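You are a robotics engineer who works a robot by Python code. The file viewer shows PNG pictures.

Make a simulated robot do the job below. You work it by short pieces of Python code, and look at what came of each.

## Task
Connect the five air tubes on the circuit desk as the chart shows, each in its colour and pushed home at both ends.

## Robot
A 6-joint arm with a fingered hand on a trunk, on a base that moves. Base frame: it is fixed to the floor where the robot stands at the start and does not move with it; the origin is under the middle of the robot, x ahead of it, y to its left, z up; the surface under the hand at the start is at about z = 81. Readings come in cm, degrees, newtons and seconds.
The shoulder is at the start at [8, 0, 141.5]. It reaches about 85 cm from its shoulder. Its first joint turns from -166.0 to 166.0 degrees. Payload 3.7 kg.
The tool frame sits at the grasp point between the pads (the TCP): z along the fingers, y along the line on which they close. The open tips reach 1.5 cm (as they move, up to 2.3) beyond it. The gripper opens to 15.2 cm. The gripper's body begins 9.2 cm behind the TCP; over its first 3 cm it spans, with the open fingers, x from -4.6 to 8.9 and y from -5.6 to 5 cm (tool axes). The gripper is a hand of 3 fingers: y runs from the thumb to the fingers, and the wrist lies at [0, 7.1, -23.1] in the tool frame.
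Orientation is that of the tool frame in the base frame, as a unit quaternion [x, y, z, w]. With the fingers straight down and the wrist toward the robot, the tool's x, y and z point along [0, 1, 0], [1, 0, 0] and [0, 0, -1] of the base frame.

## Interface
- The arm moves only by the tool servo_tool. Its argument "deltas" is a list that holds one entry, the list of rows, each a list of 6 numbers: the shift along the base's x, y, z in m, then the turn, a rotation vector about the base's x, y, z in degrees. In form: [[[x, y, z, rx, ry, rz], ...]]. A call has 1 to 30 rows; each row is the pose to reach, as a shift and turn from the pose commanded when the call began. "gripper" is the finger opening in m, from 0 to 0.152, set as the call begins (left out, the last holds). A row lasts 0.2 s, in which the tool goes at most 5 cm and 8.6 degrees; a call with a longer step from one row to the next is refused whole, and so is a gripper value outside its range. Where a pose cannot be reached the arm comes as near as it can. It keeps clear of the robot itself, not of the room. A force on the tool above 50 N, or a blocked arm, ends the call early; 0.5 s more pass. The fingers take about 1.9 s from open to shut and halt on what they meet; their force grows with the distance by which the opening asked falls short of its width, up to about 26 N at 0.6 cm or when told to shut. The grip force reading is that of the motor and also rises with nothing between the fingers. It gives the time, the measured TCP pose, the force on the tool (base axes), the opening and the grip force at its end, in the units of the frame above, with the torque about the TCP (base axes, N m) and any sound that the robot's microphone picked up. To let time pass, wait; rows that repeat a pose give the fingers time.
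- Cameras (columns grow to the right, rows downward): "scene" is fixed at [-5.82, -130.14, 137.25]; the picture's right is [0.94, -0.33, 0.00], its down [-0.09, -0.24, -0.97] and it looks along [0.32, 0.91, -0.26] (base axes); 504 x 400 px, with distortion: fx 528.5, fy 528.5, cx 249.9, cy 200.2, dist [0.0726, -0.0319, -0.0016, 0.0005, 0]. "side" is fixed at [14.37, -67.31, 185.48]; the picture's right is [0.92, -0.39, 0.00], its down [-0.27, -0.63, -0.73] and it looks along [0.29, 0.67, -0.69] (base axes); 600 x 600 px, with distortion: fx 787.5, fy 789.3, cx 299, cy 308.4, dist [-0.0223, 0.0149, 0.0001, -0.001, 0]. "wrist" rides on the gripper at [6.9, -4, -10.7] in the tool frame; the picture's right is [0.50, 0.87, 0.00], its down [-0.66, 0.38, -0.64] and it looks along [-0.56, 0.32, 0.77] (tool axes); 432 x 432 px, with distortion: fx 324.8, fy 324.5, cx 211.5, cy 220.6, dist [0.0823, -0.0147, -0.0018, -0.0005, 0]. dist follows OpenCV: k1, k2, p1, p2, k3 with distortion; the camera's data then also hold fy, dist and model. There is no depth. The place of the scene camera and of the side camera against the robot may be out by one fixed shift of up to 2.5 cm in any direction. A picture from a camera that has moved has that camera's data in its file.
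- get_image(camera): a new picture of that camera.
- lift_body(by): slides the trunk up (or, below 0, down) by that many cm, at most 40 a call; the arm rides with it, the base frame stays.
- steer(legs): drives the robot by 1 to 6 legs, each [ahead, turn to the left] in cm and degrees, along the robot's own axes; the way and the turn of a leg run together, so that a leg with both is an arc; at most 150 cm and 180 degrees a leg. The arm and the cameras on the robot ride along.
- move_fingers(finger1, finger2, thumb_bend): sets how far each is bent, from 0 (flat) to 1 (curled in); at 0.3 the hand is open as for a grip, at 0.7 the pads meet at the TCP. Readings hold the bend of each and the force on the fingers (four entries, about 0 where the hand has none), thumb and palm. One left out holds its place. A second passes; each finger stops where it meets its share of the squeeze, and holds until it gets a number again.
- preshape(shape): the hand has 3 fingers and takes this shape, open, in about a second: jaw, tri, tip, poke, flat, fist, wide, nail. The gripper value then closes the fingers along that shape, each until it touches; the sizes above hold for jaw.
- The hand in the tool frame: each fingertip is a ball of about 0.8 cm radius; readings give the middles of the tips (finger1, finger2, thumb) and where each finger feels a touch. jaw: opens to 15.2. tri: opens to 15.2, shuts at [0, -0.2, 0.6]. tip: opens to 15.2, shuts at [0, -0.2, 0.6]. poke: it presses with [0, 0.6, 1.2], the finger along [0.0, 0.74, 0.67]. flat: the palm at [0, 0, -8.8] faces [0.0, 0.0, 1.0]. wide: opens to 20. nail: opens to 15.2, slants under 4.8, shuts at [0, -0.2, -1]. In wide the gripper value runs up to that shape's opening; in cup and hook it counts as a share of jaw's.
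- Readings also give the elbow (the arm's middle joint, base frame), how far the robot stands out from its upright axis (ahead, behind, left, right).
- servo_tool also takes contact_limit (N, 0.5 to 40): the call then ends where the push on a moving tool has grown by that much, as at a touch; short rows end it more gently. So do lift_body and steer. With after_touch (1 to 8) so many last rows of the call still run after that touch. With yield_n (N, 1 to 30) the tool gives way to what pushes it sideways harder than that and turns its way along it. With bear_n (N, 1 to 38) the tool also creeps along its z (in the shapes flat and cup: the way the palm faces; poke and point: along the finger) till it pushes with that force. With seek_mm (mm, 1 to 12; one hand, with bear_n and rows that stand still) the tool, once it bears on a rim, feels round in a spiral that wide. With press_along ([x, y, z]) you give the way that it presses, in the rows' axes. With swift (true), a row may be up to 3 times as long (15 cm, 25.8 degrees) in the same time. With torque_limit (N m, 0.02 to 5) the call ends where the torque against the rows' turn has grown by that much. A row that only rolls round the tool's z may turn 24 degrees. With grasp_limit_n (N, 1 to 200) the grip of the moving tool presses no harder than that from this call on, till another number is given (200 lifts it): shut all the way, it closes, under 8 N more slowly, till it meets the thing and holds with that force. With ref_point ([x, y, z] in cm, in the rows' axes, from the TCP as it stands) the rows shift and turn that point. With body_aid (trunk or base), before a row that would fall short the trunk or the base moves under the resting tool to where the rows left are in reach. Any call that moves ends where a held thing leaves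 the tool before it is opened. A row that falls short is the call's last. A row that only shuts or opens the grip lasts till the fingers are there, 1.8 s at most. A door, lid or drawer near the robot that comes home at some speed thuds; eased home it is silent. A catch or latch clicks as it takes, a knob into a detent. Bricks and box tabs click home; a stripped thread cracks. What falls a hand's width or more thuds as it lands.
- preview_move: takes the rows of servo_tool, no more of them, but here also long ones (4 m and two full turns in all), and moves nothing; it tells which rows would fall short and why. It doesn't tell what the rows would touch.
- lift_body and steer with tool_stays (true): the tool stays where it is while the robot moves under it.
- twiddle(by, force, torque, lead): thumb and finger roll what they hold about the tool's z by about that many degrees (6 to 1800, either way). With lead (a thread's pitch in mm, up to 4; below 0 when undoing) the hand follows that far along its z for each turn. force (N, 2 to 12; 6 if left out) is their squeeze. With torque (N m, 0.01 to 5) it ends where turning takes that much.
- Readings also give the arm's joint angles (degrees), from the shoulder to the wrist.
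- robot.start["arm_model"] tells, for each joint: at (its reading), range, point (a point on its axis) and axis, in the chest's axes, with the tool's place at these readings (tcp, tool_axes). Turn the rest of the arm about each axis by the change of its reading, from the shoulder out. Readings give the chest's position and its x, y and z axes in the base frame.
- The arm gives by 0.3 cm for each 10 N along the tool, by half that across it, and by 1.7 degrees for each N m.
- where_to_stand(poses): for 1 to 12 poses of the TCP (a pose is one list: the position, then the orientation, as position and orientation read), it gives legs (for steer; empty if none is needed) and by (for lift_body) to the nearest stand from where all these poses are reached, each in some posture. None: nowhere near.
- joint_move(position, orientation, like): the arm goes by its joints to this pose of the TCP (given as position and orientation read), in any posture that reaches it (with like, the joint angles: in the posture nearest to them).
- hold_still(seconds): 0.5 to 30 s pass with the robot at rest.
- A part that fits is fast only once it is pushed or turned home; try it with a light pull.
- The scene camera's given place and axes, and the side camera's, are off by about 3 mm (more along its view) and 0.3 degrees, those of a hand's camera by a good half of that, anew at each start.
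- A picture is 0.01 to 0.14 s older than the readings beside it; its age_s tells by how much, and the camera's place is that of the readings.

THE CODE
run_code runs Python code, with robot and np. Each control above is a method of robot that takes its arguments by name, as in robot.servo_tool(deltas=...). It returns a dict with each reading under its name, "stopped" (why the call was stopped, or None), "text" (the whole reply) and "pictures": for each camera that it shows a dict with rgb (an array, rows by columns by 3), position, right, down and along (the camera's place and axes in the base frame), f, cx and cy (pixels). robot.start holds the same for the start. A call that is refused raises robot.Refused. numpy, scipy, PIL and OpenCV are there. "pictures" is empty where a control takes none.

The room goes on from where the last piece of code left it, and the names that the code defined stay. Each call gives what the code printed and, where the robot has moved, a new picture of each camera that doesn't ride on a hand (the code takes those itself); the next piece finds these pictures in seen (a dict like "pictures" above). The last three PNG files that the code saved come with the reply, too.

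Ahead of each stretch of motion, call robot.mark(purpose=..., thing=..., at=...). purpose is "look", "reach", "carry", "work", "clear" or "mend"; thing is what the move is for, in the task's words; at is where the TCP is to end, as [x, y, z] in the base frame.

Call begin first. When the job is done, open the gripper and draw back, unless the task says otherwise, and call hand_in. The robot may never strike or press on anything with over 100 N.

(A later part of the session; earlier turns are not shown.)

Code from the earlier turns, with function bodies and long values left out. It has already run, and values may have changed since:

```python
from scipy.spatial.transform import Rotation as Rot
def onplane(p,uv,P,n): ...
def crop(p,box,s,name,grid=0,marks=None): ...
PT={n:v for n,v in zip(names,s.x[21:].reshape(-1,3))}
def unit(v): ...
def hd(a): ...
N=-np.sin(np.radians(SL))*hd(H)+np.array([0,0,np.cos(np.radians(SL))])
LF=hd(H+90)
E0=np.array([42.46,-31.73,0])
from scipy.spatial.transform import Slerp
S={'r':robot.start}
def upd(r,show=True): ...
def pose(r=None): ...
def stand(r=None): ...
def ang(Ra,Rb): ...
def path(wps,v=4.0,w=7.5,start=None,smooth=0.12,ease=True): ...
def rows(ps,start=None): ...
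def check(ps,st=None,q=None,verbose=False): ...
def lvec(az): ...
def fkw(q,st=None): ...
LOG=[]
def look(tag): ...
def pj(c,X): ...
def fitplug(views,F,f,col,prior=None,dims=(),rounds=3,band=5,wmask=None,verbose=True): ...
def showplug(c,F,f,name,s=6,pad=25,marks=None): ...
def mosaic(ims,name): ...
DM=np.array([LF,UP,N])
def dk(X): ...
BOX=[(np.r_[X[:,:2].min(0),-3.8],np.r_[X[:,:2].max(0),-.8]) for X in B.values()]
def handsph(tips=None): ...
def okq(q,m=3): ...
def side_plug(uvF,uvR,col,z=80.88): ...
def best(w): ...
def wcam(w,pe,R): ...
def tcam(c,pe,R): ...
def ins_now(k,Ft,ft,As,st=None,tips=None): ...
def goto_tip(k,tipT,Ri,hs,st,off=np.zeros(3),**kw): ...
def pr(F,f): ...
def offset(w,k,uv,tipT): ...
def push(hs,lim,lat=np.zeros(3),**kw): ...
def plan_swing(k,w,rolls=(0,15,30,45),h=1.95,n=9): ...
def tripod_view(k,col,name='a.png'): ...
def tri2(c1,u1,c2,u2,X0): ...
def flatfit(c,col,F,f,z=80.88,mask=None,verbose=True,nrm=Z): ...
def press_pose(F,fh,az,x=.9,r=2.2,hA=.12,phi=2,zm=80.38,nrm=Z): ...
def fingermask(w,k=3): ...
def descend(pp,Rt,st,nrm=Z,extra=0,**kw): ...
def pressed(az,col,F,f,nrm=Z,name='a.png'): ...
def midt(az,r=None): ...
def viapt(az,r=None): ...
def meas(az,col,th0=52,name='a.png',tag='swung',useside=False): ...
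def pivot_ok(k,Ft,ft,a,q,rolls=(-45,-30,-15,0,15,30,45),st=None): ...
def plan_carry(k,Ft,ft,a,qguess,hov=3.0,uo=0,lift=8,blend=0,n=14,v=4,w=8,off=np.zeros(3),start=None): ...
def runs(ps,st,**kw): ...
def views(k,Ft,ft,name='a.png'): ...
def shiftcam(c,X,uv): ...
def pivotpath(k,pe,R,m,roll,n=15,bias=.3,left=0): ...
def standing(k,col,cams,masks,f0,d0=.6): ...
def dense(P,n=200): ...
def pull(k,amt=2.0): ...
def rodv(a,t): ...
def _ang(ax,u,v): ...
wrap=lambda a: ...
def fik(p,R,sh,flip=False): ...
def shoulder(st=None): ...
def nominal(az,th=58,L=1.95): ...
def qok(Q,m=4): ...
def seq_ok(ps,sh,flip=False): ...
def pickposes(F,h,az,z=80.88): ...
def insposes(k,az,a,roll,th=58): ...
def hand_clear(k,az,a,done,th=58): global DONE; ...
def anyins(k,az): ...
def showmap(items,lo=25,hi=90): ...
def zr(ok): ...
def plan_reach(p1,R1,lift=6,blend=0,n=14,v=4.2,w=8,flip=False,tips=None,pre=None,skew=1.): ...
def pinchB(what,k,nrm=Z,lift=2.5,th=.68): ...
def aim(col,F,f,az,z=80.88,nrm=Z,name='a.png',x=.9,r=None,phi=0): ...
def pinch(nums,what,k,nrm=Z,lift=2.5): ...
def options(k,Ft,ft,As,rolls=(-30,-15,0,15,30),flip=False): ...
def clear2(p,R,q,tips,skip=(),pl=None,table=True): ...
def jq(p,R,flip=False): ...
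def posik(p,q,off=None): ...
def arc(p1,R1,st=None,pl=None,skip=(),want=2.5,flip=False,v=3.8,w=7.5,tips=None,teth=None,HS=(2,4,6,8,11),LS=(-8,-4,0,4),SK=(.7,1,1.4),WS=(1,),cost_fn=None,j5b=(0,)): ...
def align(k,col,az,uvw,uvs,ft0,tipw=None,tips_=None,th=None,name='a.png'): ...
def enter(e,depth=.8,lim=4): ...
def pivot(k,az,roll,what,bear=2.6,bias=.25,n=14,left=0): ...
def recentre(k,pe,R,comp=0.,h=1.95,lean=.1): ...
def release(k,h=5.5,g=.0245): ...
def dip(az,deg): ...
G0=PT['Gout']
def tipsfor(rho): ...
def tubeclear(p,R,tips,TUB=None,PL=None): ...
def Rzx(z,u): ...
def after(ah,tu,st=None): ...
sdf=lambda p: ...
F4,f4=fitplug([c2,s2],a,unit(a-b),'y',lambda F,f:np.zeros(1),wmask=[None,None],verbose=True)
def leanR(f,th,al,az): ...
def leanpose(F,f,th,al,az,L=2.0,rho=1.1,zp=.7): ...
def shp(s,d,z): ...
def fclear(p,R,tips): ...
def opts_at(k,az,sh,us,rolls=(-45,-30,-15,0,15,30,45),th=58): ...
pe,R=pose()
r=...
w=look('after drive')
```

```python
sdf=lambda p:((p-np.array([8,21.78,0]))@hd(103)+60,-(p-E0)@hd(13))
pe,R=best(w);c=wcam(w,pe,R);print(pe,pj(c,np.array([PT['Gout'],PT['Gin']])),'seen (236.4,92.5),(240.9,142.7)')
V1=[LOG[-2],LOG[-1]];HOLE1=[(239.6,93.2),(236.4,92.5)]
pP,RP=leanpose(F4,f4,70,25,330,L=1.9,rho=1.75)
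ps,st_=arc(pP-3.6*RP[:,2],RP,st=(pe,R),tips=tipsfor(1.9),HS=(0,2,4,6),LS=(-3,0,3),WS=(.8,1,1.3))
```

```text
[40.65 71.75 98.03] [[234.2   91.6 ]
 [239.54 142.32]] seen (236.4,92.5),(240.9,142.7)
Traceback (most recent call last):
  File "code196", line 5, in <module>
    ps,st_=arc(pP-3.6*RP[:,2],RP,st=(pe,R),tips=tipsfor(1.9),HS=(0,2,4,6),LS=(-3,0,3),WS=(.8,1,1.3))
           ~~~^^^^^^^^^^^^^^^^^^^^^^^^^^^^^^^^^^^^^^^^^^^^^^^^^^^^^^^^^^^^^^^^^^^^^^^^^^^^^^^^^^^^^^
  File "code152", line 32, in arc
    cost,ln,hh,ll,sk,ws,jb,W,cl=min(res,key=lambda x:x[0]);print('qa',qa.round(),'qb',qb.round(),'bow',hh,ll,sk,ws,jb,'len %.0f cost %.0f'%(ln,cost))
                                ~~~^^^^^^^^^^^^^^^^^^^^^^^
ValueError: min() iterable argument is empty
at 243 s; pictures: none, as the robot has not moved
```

```python
print(jq(pe,R).round(),jq(pP-3.6*RP[:,2],RP).round(),jq(pP,RP).round())
qa=jq(pe,R);qb=jq(pP-3.6*RP[:,2],RP)
for t in np.linspace(0,1,8):
    q=qa+(qb-qa)*t;p_,R_=fkw(q);print(q.round(),dk(p_)[0].round(1),(R_[:,2]@DM.T).round(2),clear2(p_,R_,q,tipsfor(1.9)))
```

```text
[ -4.   0. 129. -67. -74. -89.] [  38.   56.   52.   27.  -91. -163.] [  37.   51.   56.   27.  -90. -161.]
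[ -4.   0. 129. -67. -74. -89.] [30.9  4.1  7.5] [ 0.42  0.5  -0.75] (np.float64(5.459665229594602), 'archCyl')
[   2.    8.  118.  -54.  -76. -100.] [33.3  4.5  1.3] [ 0.37  0.28 -0.89] (np.float64(-0.00972775410498583), 'Gout')
[   8.   16.  107.  -40.  -79. -110.] [34.8  5.  -3.1] [ 0.33  0.04 -0.94] (np.float64(-1.2), 'box1')
[  14.   24.   96.  -27.  -81. -121.] [35.4  5.8 -5.7] [ 0.3  -0.19 -0.93] (np.float64(-1.8920386805854217), 'Cyl')
[  20.   32.   85.  -13.  -84. -131.] [35.4  7.  -6.4] [ 0.29 -0.41 -0.87] (np.float64(-1.3), 'box1')
[  26.   40.   74.    0.  -86. -142.] [34.6  8.7 -5.3] [ 0.3  -0.58 -0.76] (np.float64(-1.2), 'box1')
[  32.   48.   63.   14.  -88. -152.] [33.1 11.1 -2.9] [ 0.32 -0.7  -0.63] (np.float64(-1.0), 'box5')
[  38.   56.   52.   27.  -91. -163.] [30.9 13.9  0.8] [ 0.36 -0.78 -0.51] (np.float64(2.0969064218853353), 'box5')
at 243 s; pictures: none, as the robot has not moved
```

```python
def bow(st,p1,R1,up=3,lat=np.zeros(3),sk=1,rs=1,n=14,v=3.5,w=7.5):
    sl=Slerp([0,1],Rot.from_matrix([st[1],R1]));T=np.linspace(0,1,n+1)[1:]
    W=[(st[0]+(p1-st[0])*t+(up*N+lat)*np.sin(np.pi*t**sk),sl(t**rs).as_matrix()) for t in T];return path(W,v=v,w=w,start=st)
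pH=pP-3.6*RP[:,2]
for up,sk,rs in ((1,1,1),(2.5,1.3,1),(2.5,1.3,1.3),(2.5,1.3,.8)):
    ps=bow((pe,R),pH,RP,up=up,sk=sk,rs=rs);wv,Q=check(ps)
    print([(round(float(c_),1),n_) for c_,n_ in [clear2(p,Rr,q,tipsfor(1.9)) for (p,Rr),q in zip(ps,Q[1:])]][::2]);print(Q[:,2].round())
    print('plug',min(tubeclear(p,Rr,tipsfor(1.9),np.array([F4-s*f4 for s in np.linspace(-1,4,10)]))[0] for p,Rr in ps))
```

```text
rows 14 worst 0.01 maxstep 14.0 min [  -4.    0.   52.  -68.  -95. -163.] max [ 38.  55. 133.  27. -73. -89.] end [  38.   55.   52.   27.  -91. -163.]
[(5.3, 'archCyl'), (4.5, 'archCyl'), (3.7, 'archCyl'), (1.7, 'archCyl'), (0.2, 'archCyl'), (1.6, 'archCyl'), (2.3, 'box5')]
[129. 130. 132. 133. 132. 130. 127. 121. 114. 106.  97.  85.  72.  59.  52.]
plug 2.615729083579773
rows 14 worst 0.01 maxstep 14.0 min [  -4.    0.   52.  -68.  -97. -163.] max [ 38.  55. 133.  27. -73. -89.] end [  38.   55.   52.   27.  -91. -163.]
[(5.3, 'archCyl'), (4.8, 'archCyl'), (4.4, 'archCyl'), (2.5, 'archCyl'), (1.0, 'archCyl'), (1.6, 'archCyl'), (2.5, 'box5')]
[129. 130. 132. 133. 133. 132. 128. 123. 116. 108.  99.  87.  73.  60.  52.]
plug 2.634263639077956
rows 14 worst 0.01 maxstep 14.0 min [  -4.    0.   52.  -68.  -96. -163.] max [ 38.  55. 133.  27. -72. -89.] end [  38.   55.   52.   27.  -91. -163.]
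[(5.1, 'archCyl'), (4.7, 'archCyl'), (3.8, 'archCyl'), (1.8, 'archCyl'), (0.6, 'archCyl'), (1.9, 'archCyl'), (2.4, 'box5')]
[129. 130. 131. 133. 132. 130. 126. 121. 114. 106.  97.  85.  72.  59.  52.]
plug 2.634263639077941
rows 14 worst 0.01 maxstep 15.0 min [  -4.    0.   52.  -68.  -99. -163.] max [ 38.  55. 134.  27. -73. -89.] end [  38.   55.   52.   27.  -91. -163.]
[(5.3, 'archCyl'), (4.9, 'archCyl'), (4.6, 'archCyl'), (3.1, 'archCyl'), (1.4, 'archCyl'), (1.4, 'archCyl'), (2.6, 'box5')]
[129. 130. 132. 134. 134. 133. 130. 125. 118. 110. 101.  89.  74.  60.  52.]
plug 2.634263639077942
at 243 s; pictures: none, as the robot has not moved
```

```python
ps=bow((pe,R),pH,RP,up=2.8,lat=2.2*LF,sk=1.3,rs=.85,w=6.5);wv,Q=check(ps)
cl=[clear2(p,Rr,q,tipsfor(1.9)) for (p,Rr),q in zip(ps,Q[1:])];print([(round(float(c_),1),n_) for c_,n_ in cl])
assert wv<.1 and min(cl)[0]>1.6
robot.mark(purpose='mend',thing='yellow plug lying behind the green button valve: reach for it',at=pP.tolist())
r=runs(ps,(pe,R),gripper=.02,grasp_limit_n=24)
w=look('hover yellow');pe,R=best(w);c=wcam(w,pe,R)
crop(w,(60,40,380,360),3,'b.png',20,marks=pj(c,np.array([PT['Gout'],PT['Gin'],F4,F4+.96*f4,F4-2.8*f4])))
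print(pj(c,np.array([PT['Gout'],PT['Gin']])))
```

```text
rows 15 worst 0.01 maxstep 13.0 min [  -4.    0.   52.  -68.  -97. -163.] max [ 38.  55. 133.  27. -73. -89.] end [  38.   55.   52.   27.  -91. -163.]
[(5.4, 'archCyl'), (5.2, 'archCyl'), (5.2, 'archCyl'), (5.2, 'archCyl'), (4.5, 'archCyl'), (4.0, 'archCyl'), (3.7, 'archCyl'), (3.9, 'archCyl'), (3.4, 'archCyl'), (2.9, 'archCyl'), (2.5, 'archCyl'), (2.7, 'archCyl'), (2.8, 'box1'), (2.6, 'box5'), (2.1, 'box5')]
{'stopped': None, 'time': 246.3, 'position': [51.96, 74.13, 95.15], 'wrist_force': [-0.2, 0.6, -0.6], 'moment': [-0.03, 0.02, 0.02], 'finger_gap': 1.91, 'grasp_force': 0.1, 'bend': [0.65, 0.65, 0.65], 'finger forces': [0.0, 0.0, 0.1, 0.0, 0.0, 0.0], 'fingertips': [[1.63, 0.99, 0.62], [-1.54, 0.85, 0.76], [0.0, -1.75, 0.5]], 'joint angles': [38.5, 55.2, 0.0, 52.4, 27.1, -91.2, -162.4]}
  > joints allow a turn about the tool's z of: [50.0, -10.0]
[[243.45 169.7 ]
 [191.25 188.78]]
at 246 s; pictures: scene, side, b.png
```

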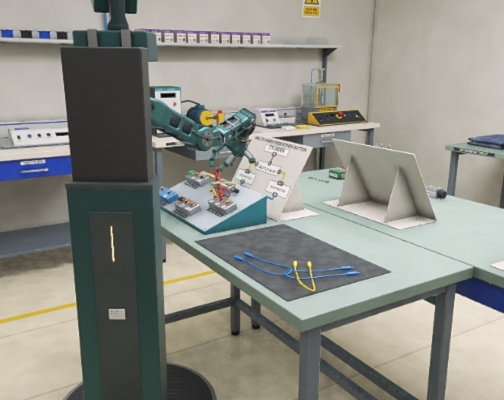

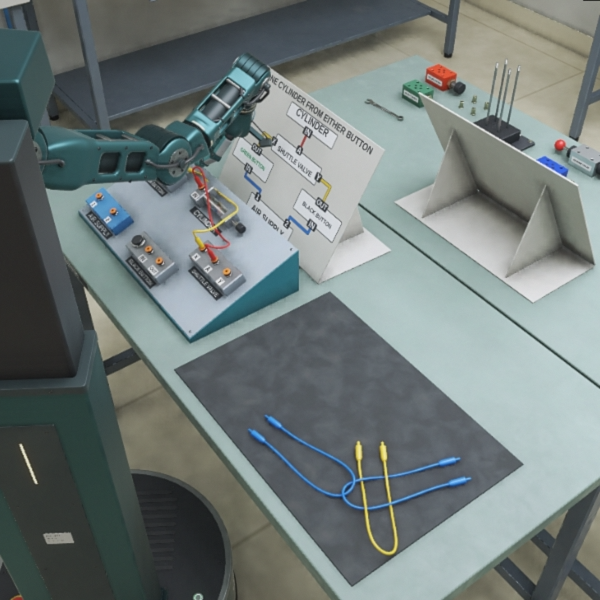

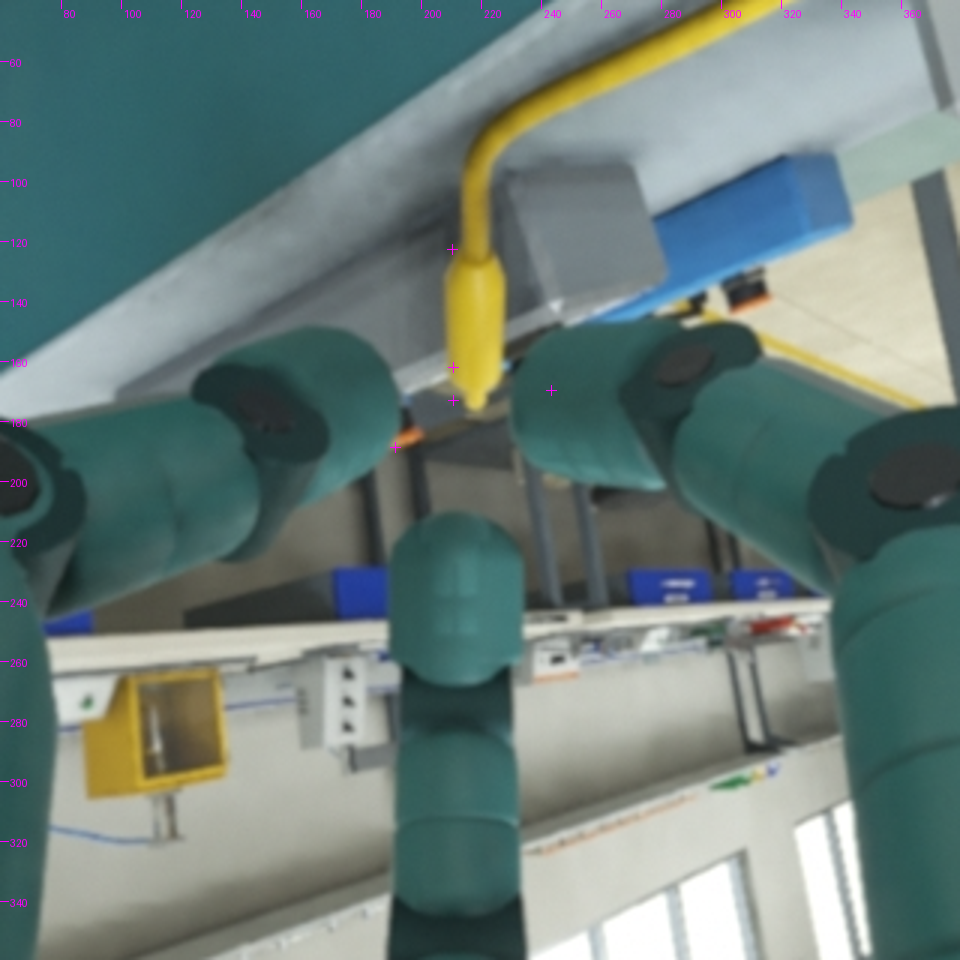

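```python
cV=[shiftcam(wcam(v,*best(v)),PT['Gout'],uv) for v,uv in zip(V1,HOLE1)]
F5,f5=fitplug(cV+[c],F4+np.array([0,0,.3]),f4,'y',lambda F,f:np.zeros(1),wmask=[None,None,fingermask(w,3)],verbose=True)
print('F',dk(F5),'tip',dk(F5+.96*f5),'tail',dk(F5-2.8*f5),'f',f5@DM.T)
O_=G0-dk(G0)[0]@DM
def wd(a,b,h): return O_+np.array([a,b,h])@DM
M=np.array([wd(30.42,9.12,-.8),wd(30.42,4.4,-.8),wd(30.42,9.12,-3.83),wd(30.42,4.4,-3.83),wd(36,9.12,-.8),wd(36,9.12,-3.83),PT['S1'],PT['S2'],PT['Gin']])
im=showplug(c,F5,f5,None,7,60,marks=pj(c,M));print(pj(c,M).round(1))
mosaic([im,showplug(cV[0],F5,f5,None,7,25,marks=pj(cV[0],M))],'a.png')
```

```text
F [48.06 75.45 92.17] f [-80.68  46.44  36.54] head 150.1 rms 0.52 {}
F [[32.89  9.62 -0.73]] tip [[33.5   9.12 -0.17]] tail [[31.12 11.06 -2.34]] f [ 0.63 -0.52  0.58]
[[259.7 146.1]
 [294.5 135.5]
 [239.8  87. ]
 [278.9  86.7]
 [184.  177.4]
 [165.8 129.9]
 [252.5 164.3]
 [312.4 141.6]
 [191.2 188.8]]
at 246 s; pictures: a.png
```

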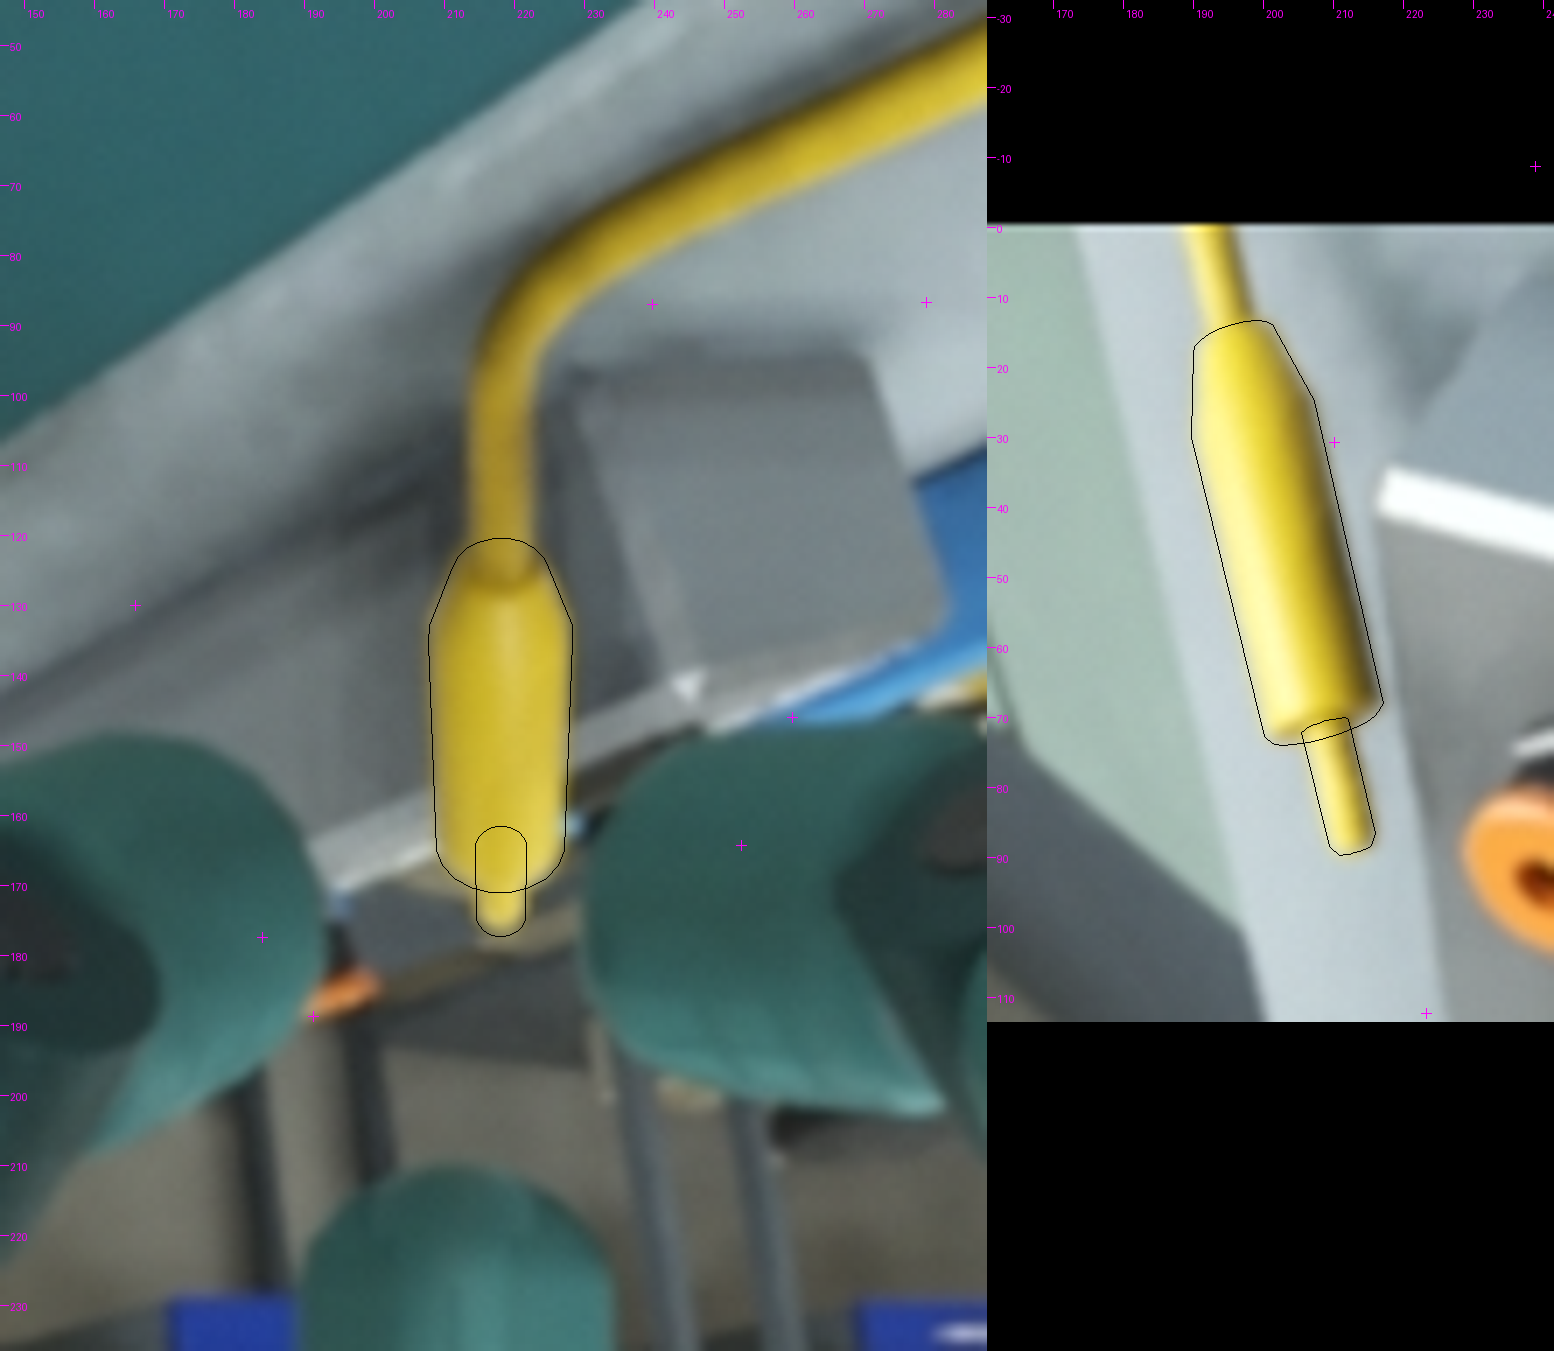

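```python
Xc,res=tri2(c,(245.5,143.5),cV[0],(216,36),wd(30.8,9,-.9));print('corner',dk(Xc),res)
Xb,res=tri2(c,(282,133),cV[0],(301,56),wd(30.8,4.4,-.9));print('front corner',dk(Xb),res)
print('back bottom',dk(onplane(c,(228,96),wd(0,0,-3.83),N)),'front bottom',dk(onplane(c,(270,94),wd(0,0,-3.83),N)))
BOX[1]=(np.array([30.7,4.3,-3.8]),np.array([43.23,9.0,-.85]))
tp=[[1.63,.99,.62],[-1.54,.85,.76],[0,-1.75,.5]]
for th,al,L in ((69,25,1.9),(69,22,1.9),(72,22,1.9),(69,22,2.0)):
    p,R_=leanpose(F5,f5,th,al,330,L=L,rho=1.75,zp=.6);print(th,al,L,fclear(p,R_,tp),jq(p,R_).round())
    print('  plug vs fingers',[round(float((np.linalg.norm(np.array([F5-s*f5 for s in np.linspace(-.96,2.8,30)])-(p+R_@t),axis=1)-np.where(np.linspace(-.96,2.8,30)<0,.2,.5)).min()),2) for t in np.array(tp)], 'shift in tool',R.T@(p-pe),ang(R_,R))
```

```text
corner [[31.05  9.16 -1.26]] [ 0.63 -1.58 -0.46  0.64]
front corner [[31.01  4.48 -1.3 ]] [ 0.75 -1.57 -0.31  0.51]
back bottom [[31.42  8.74 -3.83]] front bottom [[31.39  3.69 -3.83]]
69 25 1.9 {'green': (-0.11, 0), 'cyl': (2.0, 4), 'plate': (0.56, 16), 'Cyl': (2.67, 4), 'Gout': (1.02, 7), 'Gin': (3.36, 7)} [  37.   51.   55.   28.  -90. -162.]
  plug vs fingers [1.17, 0.55, 1.02] shift in tool [0.08 0.32 3.64] 1.6775086289295749
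69 22 1.9 {'green': (-0.17, 0), 'cyl': (1.71, 4), 'plate': (0.71, 16), 'Cyl': (2.37, 4), 'Gout': (1.0, 7), 'Gin': (3.38, 7)} [  37.   48.   61.   29.  -90. -161.]
  plug vs fingers [1.17, 0.55, 1.02] shift in tool [0.1  0.36 3.64] 2.904480743712308
72 22 1.9 {'green': (-0.17, 0), 'cyl': (1.92, 4), 'plate': (0.75, 14), 'Cyl': (2.43, 4), 'Gout': (0.89, 7), 'Gin': (3.28, 7)} [  36.   47.   64.   26.  -91. -161.]
  plug vs fingers [1.17, 0.46, 1.02] shift in tool [0.08 0.37 3.69] 3.142368807187655
69 22 2.0 {'green': (-0.1, 0), 'cyl': (1.67, 4), 'plate': (0.68, 16), 'Cyl': (2.38, 4), 'Gout': (1.04, 7), 'Gin': (3.45, 7)} [  38.   48.   61.   29.  -90. -161.]
  plug vs fingers [1.17, 0.49, 1.02] shift in tool [0.18 0.31 3.61] 2.904480743712308
at 246 s; pictures: none, as the robot has not moved
```

```python
BOX[1]=(np.array([31.0,4.4,-3.8]),np.array([43.23,9.15,-1.15]))
for th,al in ((69,25),(65,24),(62,22),(60,20),(60,24)):
  for rA in (1.75,2.6):
    tp=[[1.63,.99,.62],list(rA*lvec(150)+[0,0,.7]),[0,-1.75,.5]]
    p,R_=leanpose(F5,f5,th,al,330,L=1.95,rho=1.75,zp=.45);p=p+.1*R_@lvec(240);q=jq(p,R_)
    print(th,al,rA,fclear(p,R_,tp),q.round(),clear2(p,R_,q,tp)[1],'cam',dk(p+R_@np.array([7.6,-4.4,-11.4]))[0].round(1))
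    print('  plug vs fingers',[round(float((np.linalg.norm(np.array([F5-s*f5 for s in np.linspace(-.96,2.8,30)])-(p+R_@t),axis=1)-np.where(np.linspace(-.96,2.8,30)<0,.2,.5)).min()),2) for t in np.array(tp)])
```

```text
69 25 1.75 {'green': (-0.15, 0), 'cyl': (1.97, 4), 'plate': (0.42, 16), 'Cyl': (2.69, 4), 'Gout': (1.01, 7), 'Gin': (3.31, 7)} [  37.   51.   55.   28.  -90. -162.] box1 cam [23.2 22.1 -2.5]
  plug vs fingers [1.08, 0.48, 1.12]
69 25 2.6 {'green': (-0.15, 0), 'cyl': (1.97, 4), 'plate': (0.42, 16), 'Cyl': (2.69, 4), 'Gout': (1.07, 7), 'Gin': (2.89, 7)} [  37.   51.   55.   28.  -90. -162.] box1 cam [23.2 22.1 -2.5]
  plug vs fingers [1.08, 0.9, 1.12]
65 24 1.75 {'green': (-0.18, 0), 'cyl': (1.62, 4), 'plate': (0.33, 16), 'Cyl': (2.51, 4), 'Gout': (1.15, 7), 'Gin': (3.45, 7)} [  38.   51.   52.   32.  -89. -162.] box1 cam [22.9 21.8 -3.4]
  plug vs fingers [1.08, 0.58, 1.12]
65 24 2.6 {'green': (-0.18, 0), 'cyl': (1.62, 4), 'plate': (0.33, 16), 'Cyl': (2.51, 4), 'Gout': (1.26, 7), 'Gin': (3.1, 7)} [  38.   51.   52.   32.  -89. -162.] box1 cam [22.9 21.8 -3.4]
  plug vs fingers [1.08, 1.09, 1.12]
62 22 1.75 {'green': (-0.21, 0), 'cyl': (1.27, 4), 'plate': (0.32, 16), 'Cyl': (2.25, 4), 'Gout': (1.24, 7), 'Gin': (3.57, 7)} [  40.   50.   52.   35.  -88. -162.] box1 cam [22.6 21.4 -4. ]
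  plug vs fingers [1.08, 0.66, 1.12]
62 22 2.6 {'green': (-0.21, 0), 'cyl': (1.27, 4), 'plate': (0.32, 16), 'Cyl': (2.25, 4), 'Gout': (1.39, 7), 'Gin': (3.28, 7)} [  40.   50.   52.   35.  -88. -162.] box1 cam [22.6 21.4 -4. ]
  plug vs fingers [1.08, 1.24, 1.12]
60 20 1.75 {'green': (-0.25, 0), 'cyl': (0.99, 4), 'plate': (0.34, 16), 'Cyl': (2.04, 4), 'Gout': (1.3, 7), 'Gin': (3.66, 7)} [  41.   49.   54.   38.  -87. -162.] box1 cam [22.3 21.1 -4.4]
  plug vs fingers [1.08, 0.72, 1.12]
60 20 2.6 {'green': (-0.25, 0), 'cyl': (0.99, 4), 'plate': (0.34, 16), 'Cyl': (2.04, 4), 'Gout': (1.46, 7), 'Gin': (3.41, 7)} [  41.   49.   54.   38.  -87. -162.] box1 cam [22.3 21.1 -4.4]
  plug vs fingers [1.08, 1.34, 1.12]
60 24 1.75 {'green': (-0.19, 0), 'cyl': (1.33, 4), 'plate': (0.14, 16), 'Cyl': (2.38, 4), 'Gout': (1.34, 7), 'Gin': (3.63, 7)} [  40.   53.   46.   36.  -87. -164.] box1 cam [22.7 21.4 -4.5]
  plug vs fingers [1.08, 0.72, 1.12]
60 24 2.6 {'green': (-0.19, 0), 'cyl': (1.33, 4), 'plate': (0.14, 16), 'Cyl': (2.38, 4), 'Gout': (1.51, 7), 'Gin': (3.36, 7)} [  40.   53.   46.   36.  -87. -164.] box1 cam [22.7 21.4 -4.5]
  plug vs fingers [1.08, 1.34, 1.12]
at 246 s; pictures: none, as the robot has not moved
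```

```python
def chartclear(p,R,tips):
    Cn,Rr=handsph(tips);X=p+Cn@R.T;c0=np.array([65.67,40.73,80.1]);cn=unit(np.cross(np.array([79.96,43.29,106.66])-c0,np.array([73.09,87.38,104.96])-np.array([79.96,43.29,106.66])));cn*=np.sign(-cn[0]);return ((X-c0)@cn-Rr).min()
tp=S['r']['fingertips']
pP,RP=leanpose(F5,f5,64,25,330,L=2.0,rho=1.75,zp=.48);pP=pP+.25*RP@lvec(240)
print(fclear(pP,RP,tp),chartclear(pe,R,tp),chartclear(pP,RP,tp),jq(pP,RP).round())
print([round(float((np.linalg.norm(np.array([F5-s*f5 for s in np.linspace(-.96,2.8,30)])-(pP+RP@t),axis=1)-np.where(np.linspace(-.96,2.8,30)<0,.2,.5)).min()),2) for t in np.array(tp)])
sl=Slerp([0,1],Rot.from_matrix([R,RP]));z_=RP[:,2]
ps=[(pe+(pP-2.3*z_-pe)*t,sl(t).as_matrix()) for t in(.3,.7,1)]+[(pP-h*z_,RP) for h in(1.9,1.6,1.5)]
wv,Q=check(ps);print([fclear(p,Rr,tp)['plate'] for p,Rr in ps]);assert wv<.1 and chartclear(pP,RP,tp)>2
r=upd(robot.servo_tool(deltas=[rows(ps,(pe,R))],contact_limit=3))
w=look('near yellow');pe,R=best(w);c=wcam(w,pe,R)
M=np.array([wd(31.05,9.16,-1.26),wd(31.01,4.48,-1.3)])
showplug(c,F5,f5,'a.png',7,55,marks=pj(c,M))
```

```text
{'green': (-0.11, 0), 'cyl': (1.76, 4), 'plate': (0.26, 16), 'Cyl': (2.72, 4), 'Gout': (1.3, 7), 'Gin': (3.43, 7)} 4.368891324327844 4.026207718046523 [  38.   53.   48.   32.  -88. -163.]
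[0.93, 0.6, 1.27]
rows 6 worst 0.0 maxstep 3.0 min [  38.   55.   44.   27.  -91. -165.] max [  40.   57.   52.   33.  -88. -162.] end [  39.   55.   45.   32.  -88. -164.]
[(2.15, 14), (1.72, 14), (1.43, 14), (1.27, 14), (1.14, 14), (1.1, 14)]
{'stopped': None, 'time': 247.8, 'position': [50.74, 74.53, 93.24], 'wrist_force': [0.3, -0.4, 0.1], 'moment': [-0.02, 0.0, 0.02], 'finger_gap': 1.91, 'grasp_force': 0.1, 'bend': [0.65, 0.65, 0.65], 'finger forces': [0.1, 0.0, 0.0, 0.1, 0.0, 0.0], 'fingertips': [[1.63, 0.99, 0.62], [-1.54, 0.85, 0.76], [0.0, -1.75, 0.5]], 'joint angles': [39.3, 55.0, 0.0, 45.7, 32.2, -87.9, -163.8]}
  > joints allow a turn about the tool's z of: [40.0, 0.0]
at 248 s; pictures: scene, side, a.png
```

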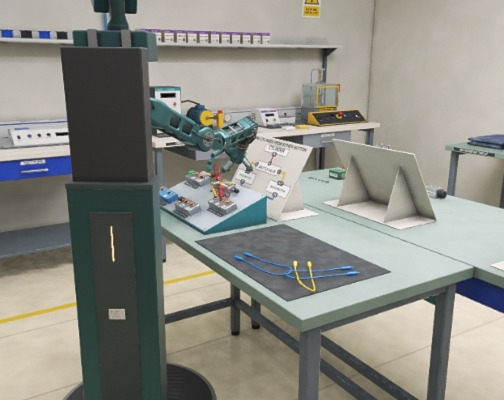

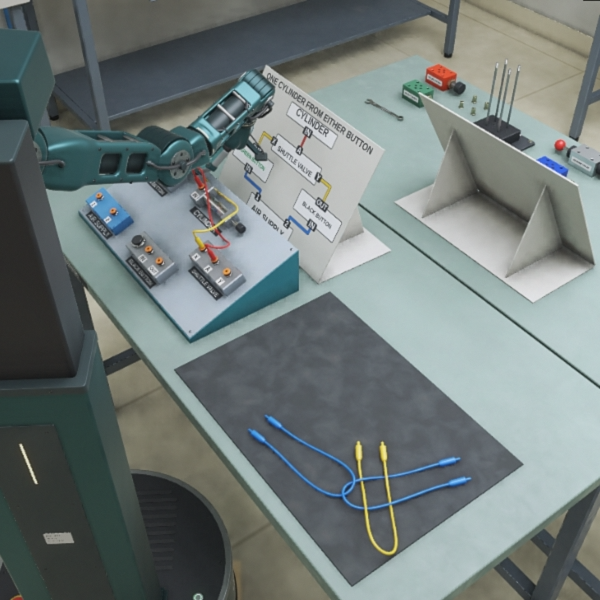

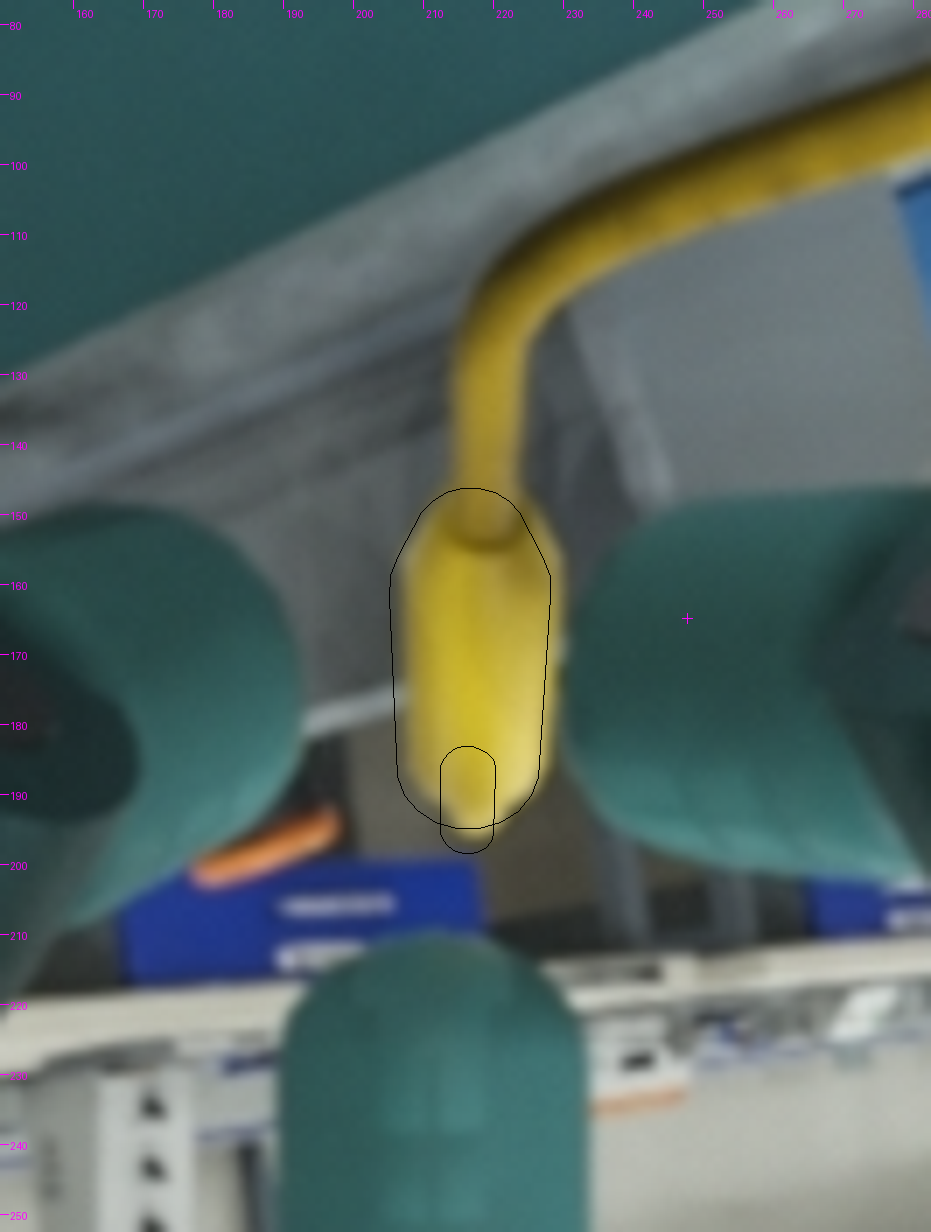

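```python
Fx,fx_=fitplug([c],F5,f5,'y',lambda F_,f_:np.r_[np.tile((f_-f5)/.02,20),[((F_-F5)@c['along'])/.05]*20],wmask=[fingermask(w,3)],verbose=False)
Ftl=R.T@(Fx-2.0*fx_-pe);print('pinch point in tool: lateral',Ftl@lvec(60),'tailward',Ftl@lvec(330),'z',Ftl[2],'theta',np.degrees(np.arccos((R.T@fx_)[2])),'yaw',np.degrees(np.arcsin((R.T@fx_)@lvec(60))))
goal=.14*lvec(60)+.85*lvec(330)+np.array([0,0,.48]);d=Ftl-goal;print('move in tool',d@lvec(60),d@lvec(330),d[2])
lat=R@np.array([d[0],d[1],0]);L_=[lat*min(1,t*3)+R[:,2]*d[2]*t for t in(.15,.35,.55,.7,.8,.9,1,1)]
r=upd(robot.servo_tool(deltas=[[[*(x/100).tolist(),0,0,0] for x in L_]],contact_limit=2.5))
w=look('around yellow');pe,R=best(w);c=wcam(w,pe,R)
showplug(c,Fx,fx_,'a.png',7,55,marks=pj(c,M))
```

```text
pinch point in tool: lateral 0.29759633957483533 tailward 0.8302863322268531 z 1.9154804344310483 theta 64.1779186369149 yaw 0.3522740504390979
move in tool 0.1575963395748356 -0.019713667773146797 1.4354804344310483
{'stopped': None, 'time': 249.7, 'position': [49.82, 74.74, 92.45], 'wrist_force': [0.8, -0.8, -0.5], 'moment': [0.02, -0.02, 0.02], 'finger_gap': 1.93, 'grasp_force': 0.1, 'bend': [0.65, 0.65, 0.65], 'finger forces': [0.6, 0.0, 0.0, 0.0, 0.0, 0.0], 'fingertips': [[1.63, 0.99, 0.62], [-1.54, 0.85, 0.76], [0.0, -1.75, 0.5]], 'joint angles': [38.6, 52.7, 0.0, 48.6, 32.0, -88.1, -162.9]}
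  > touch: [[1.23, 1.27, 1.45], -, -]
  > joints allow a turn about the tool's z of: [50.0, -10.0]
at 250 s; pictures: scene, side, a.png
```

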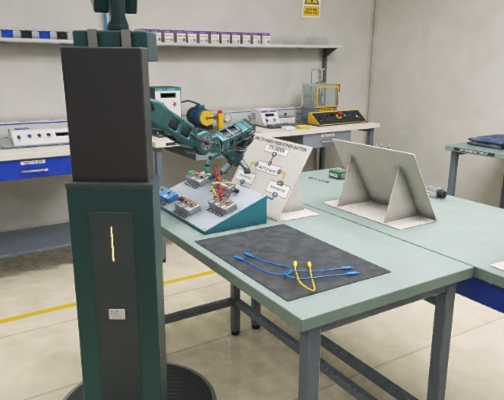

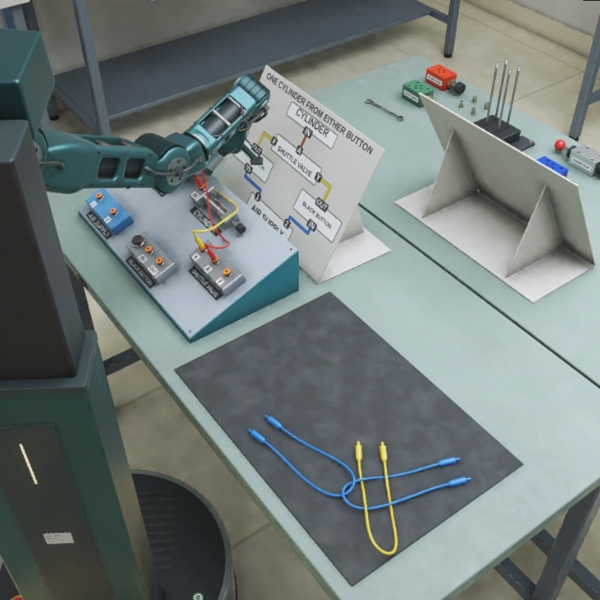

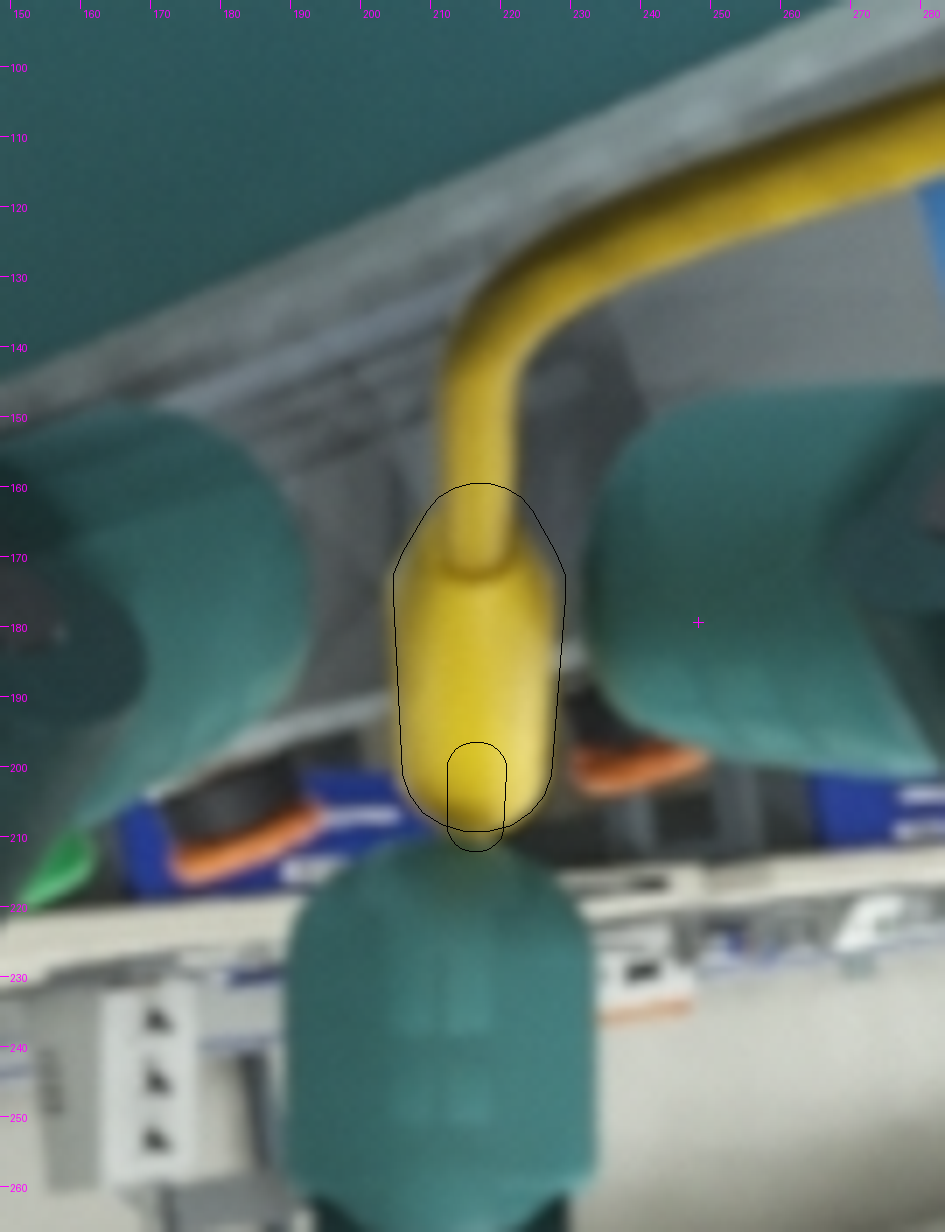

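```python
Fy,fy=fitplug([c],Fx,fx_,'y',lambda F_,f_:np.r_[[((F_-Fx)@c['along'])/.05]*20],wmask=[fingermask(w,3)],verbose=False)
Ftl=R.T@(Fy-2.0*fy-pe);print('pinch point in tool: lateral',Ftl@lvec(60),'tailward',Ftl@lvec(330),'z',Ftl[2],'theta',np.degrees(np.arccos((R.T@fy)[2])))
robot.mark(purpose='mend',thing='yellow plug behind the green button valve: pinch it',at=pe.tolist())
r=upd(robot.move_fingers(finger1=.73,thumb_bend=.677))
w=look('pinched');crop(w,(150,120,290,260),6,'a.png',10)
```

```text
pinch point in tool: lateral 0.19348250032961456 tailward 0.7763610894068567 z 0.5847221372359428 theta 61.31494171746235
{'stopped': None, 'time': 250.8, 'position': [49.73, 74.46, 92.41], 'wrist_force': [1.0, -4.8, 0.3], 'moment': [-0.1, 0.0, 0.06], 'finger_gap': 1.15, 'grasp_force': 2.5, 'bend': [0.65, 0.65, 0.67], 'finger forces': [4.7, 0.0, 0.1, 0.0, 0.1, 0.1], 'fingertips': [[1.42, 0.81, 0.78], [-1.54, 0.85, 0.76], [-0.03, -1.43, 0.64]], 'joint angles': [38.7, 52.8, 0.0, 48.6, 31.9, -88.4, -163.0]}
  > mean force: [0.93, -3.54, 0.48]
  > touch: [[1.15, 1.18, 1.73], -, -]
at 251 s; pictures: scene, side, a.png
```

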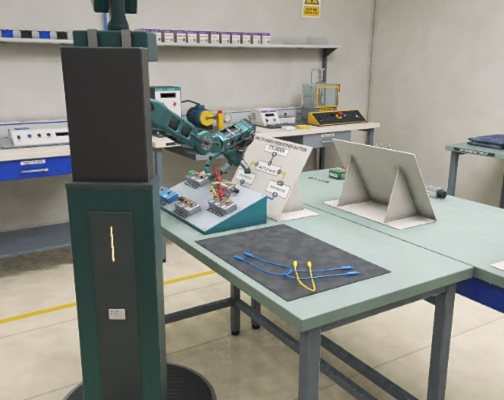

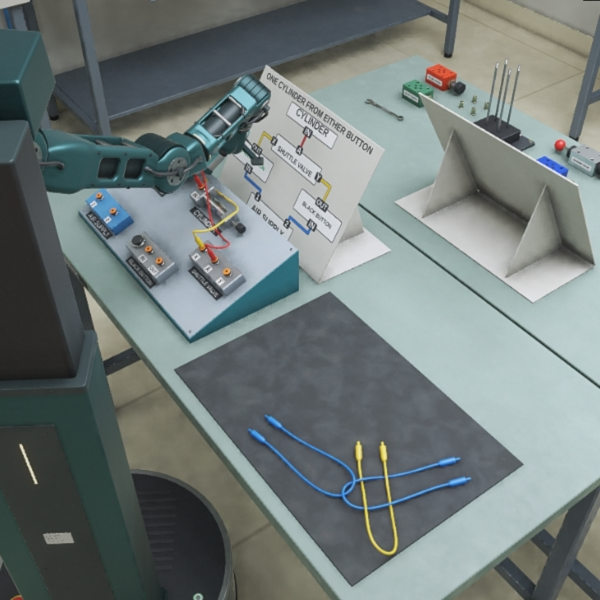

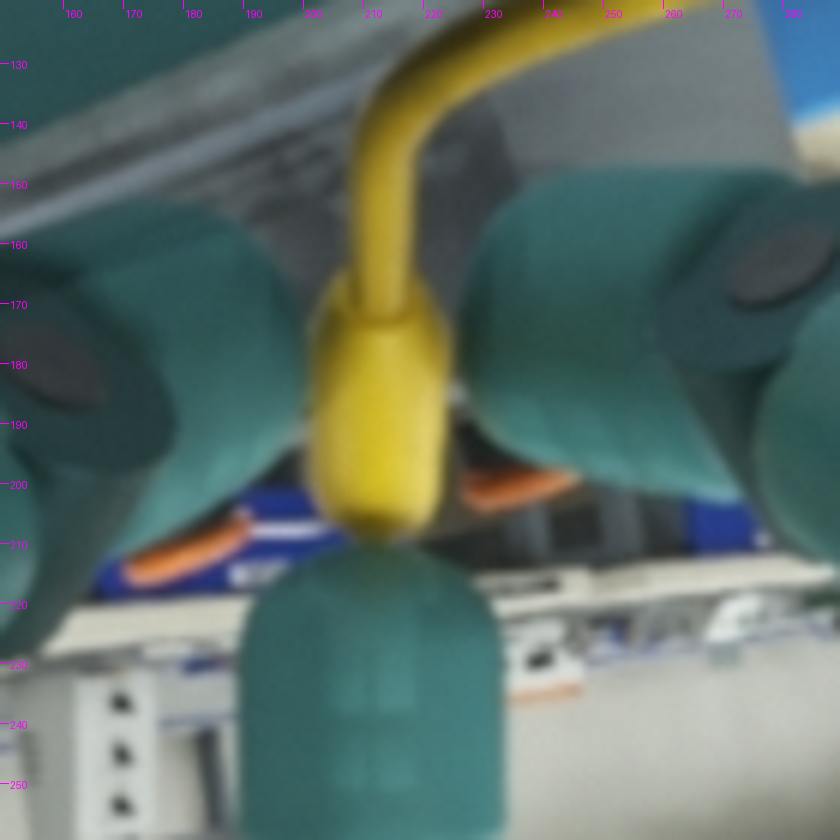

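```python
r=upd(robot.move_fingers(thumb_bend=.69))
w=look('pinched');crop(w,(150,120,290,260),6,'a.png',10)
```

```text
{'stopped': None, 'time': 252.1, 'position': [49.66, 74.66, 92.4], 'wrist_force': [1.3, -4.6, 0.5], 'moment': [-0.07, -0.02, 0.07], 'finger_gap': 0.82, 'grasp_force': 4.2, 'bend': [0.65, 0.65, 0.68], 'finger forces': [6.4, 0.1, 0.0, 0.0, 2.0, 0.1], 'fingertips': [[1.49, 0.79, 0.78], [-1.54, 0.85, 0.76], [-0.14, -0.95, 0.36]], 'joint angles': [38.7, 52.8, 0.0, 48.5, 31.9, -88.3, -163.0]}
  > mean force: [1.66, -4.07, 0.51]
  > touch: [[1.04, 0.89, 1.35], -, [0.37, -0.42, 0.61]]
at 253 s; pictures: scene, side, a.png
```

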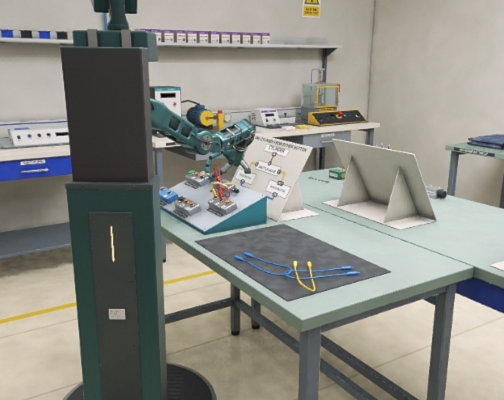

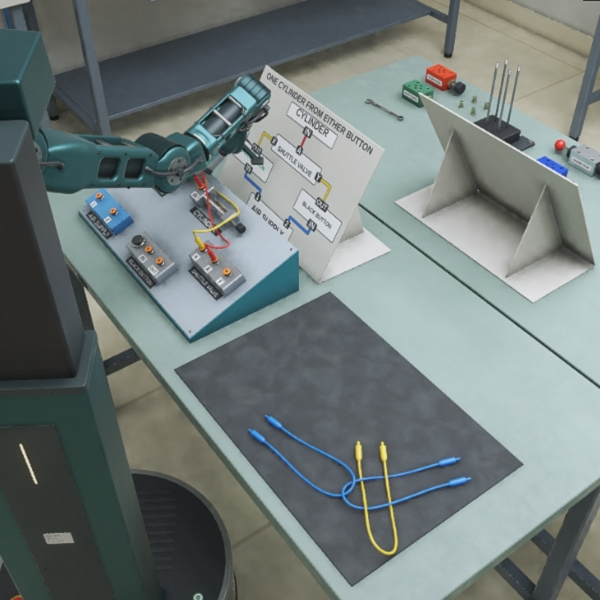

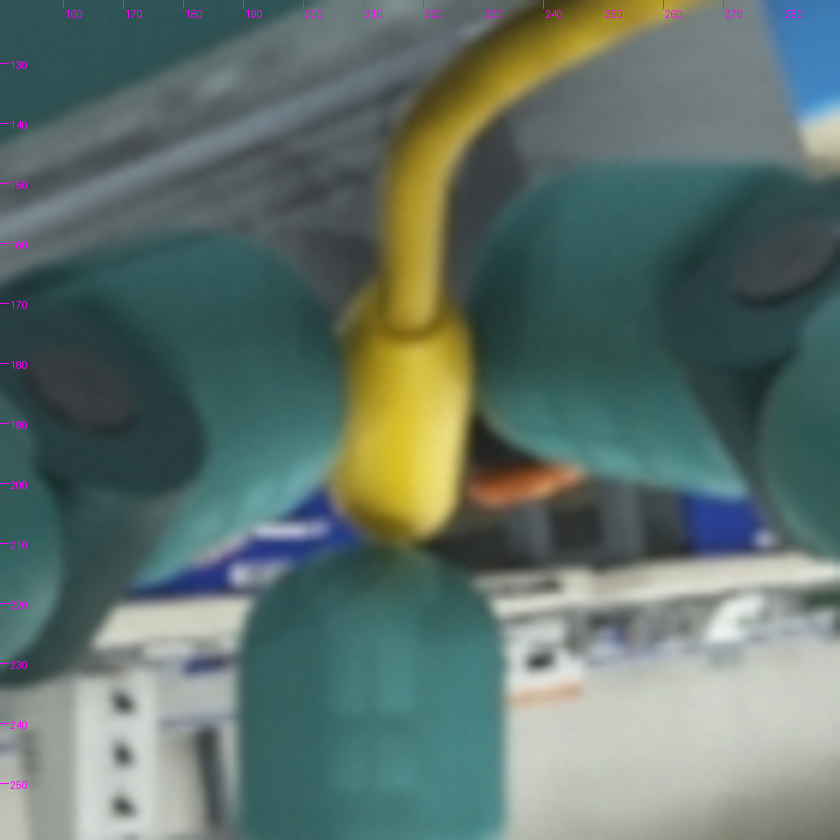

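```python
pe,R=pose();d=unit(-R[:,2]+.7*N)
robot.mark(purpose='mend',thing='yellow plug: lift it from behind the green button valve',at=(pe+3*d).tolist())
r=upd(robot.servo_tool(deltas=[[[*(h*d/100).tolist(),0,0,0] for h in(.2,.45,.8,1.4,2.2,2.8,3,3)]]))
Ft,ft=meas(330,'y',60)
```

```text
{'stopped': None, 'time': 254.8, 'position': [50.69, 74.25, 94.87], 'wrist_force': [-0.3, 0.0, 0.1], 'moment': [0.03, -0.02, 0.0], 'finger_gap': 0.7, 'grasp_force': 3.9, 'bend': [0.67, 0.65, 0.69], 'finger forces': [3.4, 0.0, 0.0, 0.0, 3.4, 0.1], 'fingertips': [[1.15, 0.55, 0.72], [-1.54, 0.85, 0.76], [-0.04, -1.3, 0.67]], 'joint angles': [39.6, 54.6, 0.0, 50.1, 32.2, -91.5, -161.8]}
  > touch: [[0.93, 0.09, 0.84], -, [0.38, -0.84, 0.9]]
  > joints allow a turn about the tool's z of: [50.0, -10.0]
mid [ 0.66 -0.38  0.87] via None
F [-0.99  0.54  2.19] tip [-1.61  0.88  2.67] theta 55.4 az 151.0 L 2.30 off [-0.01  0.   -0.01]
at 255 s; pictures: scene, side, a.png
```

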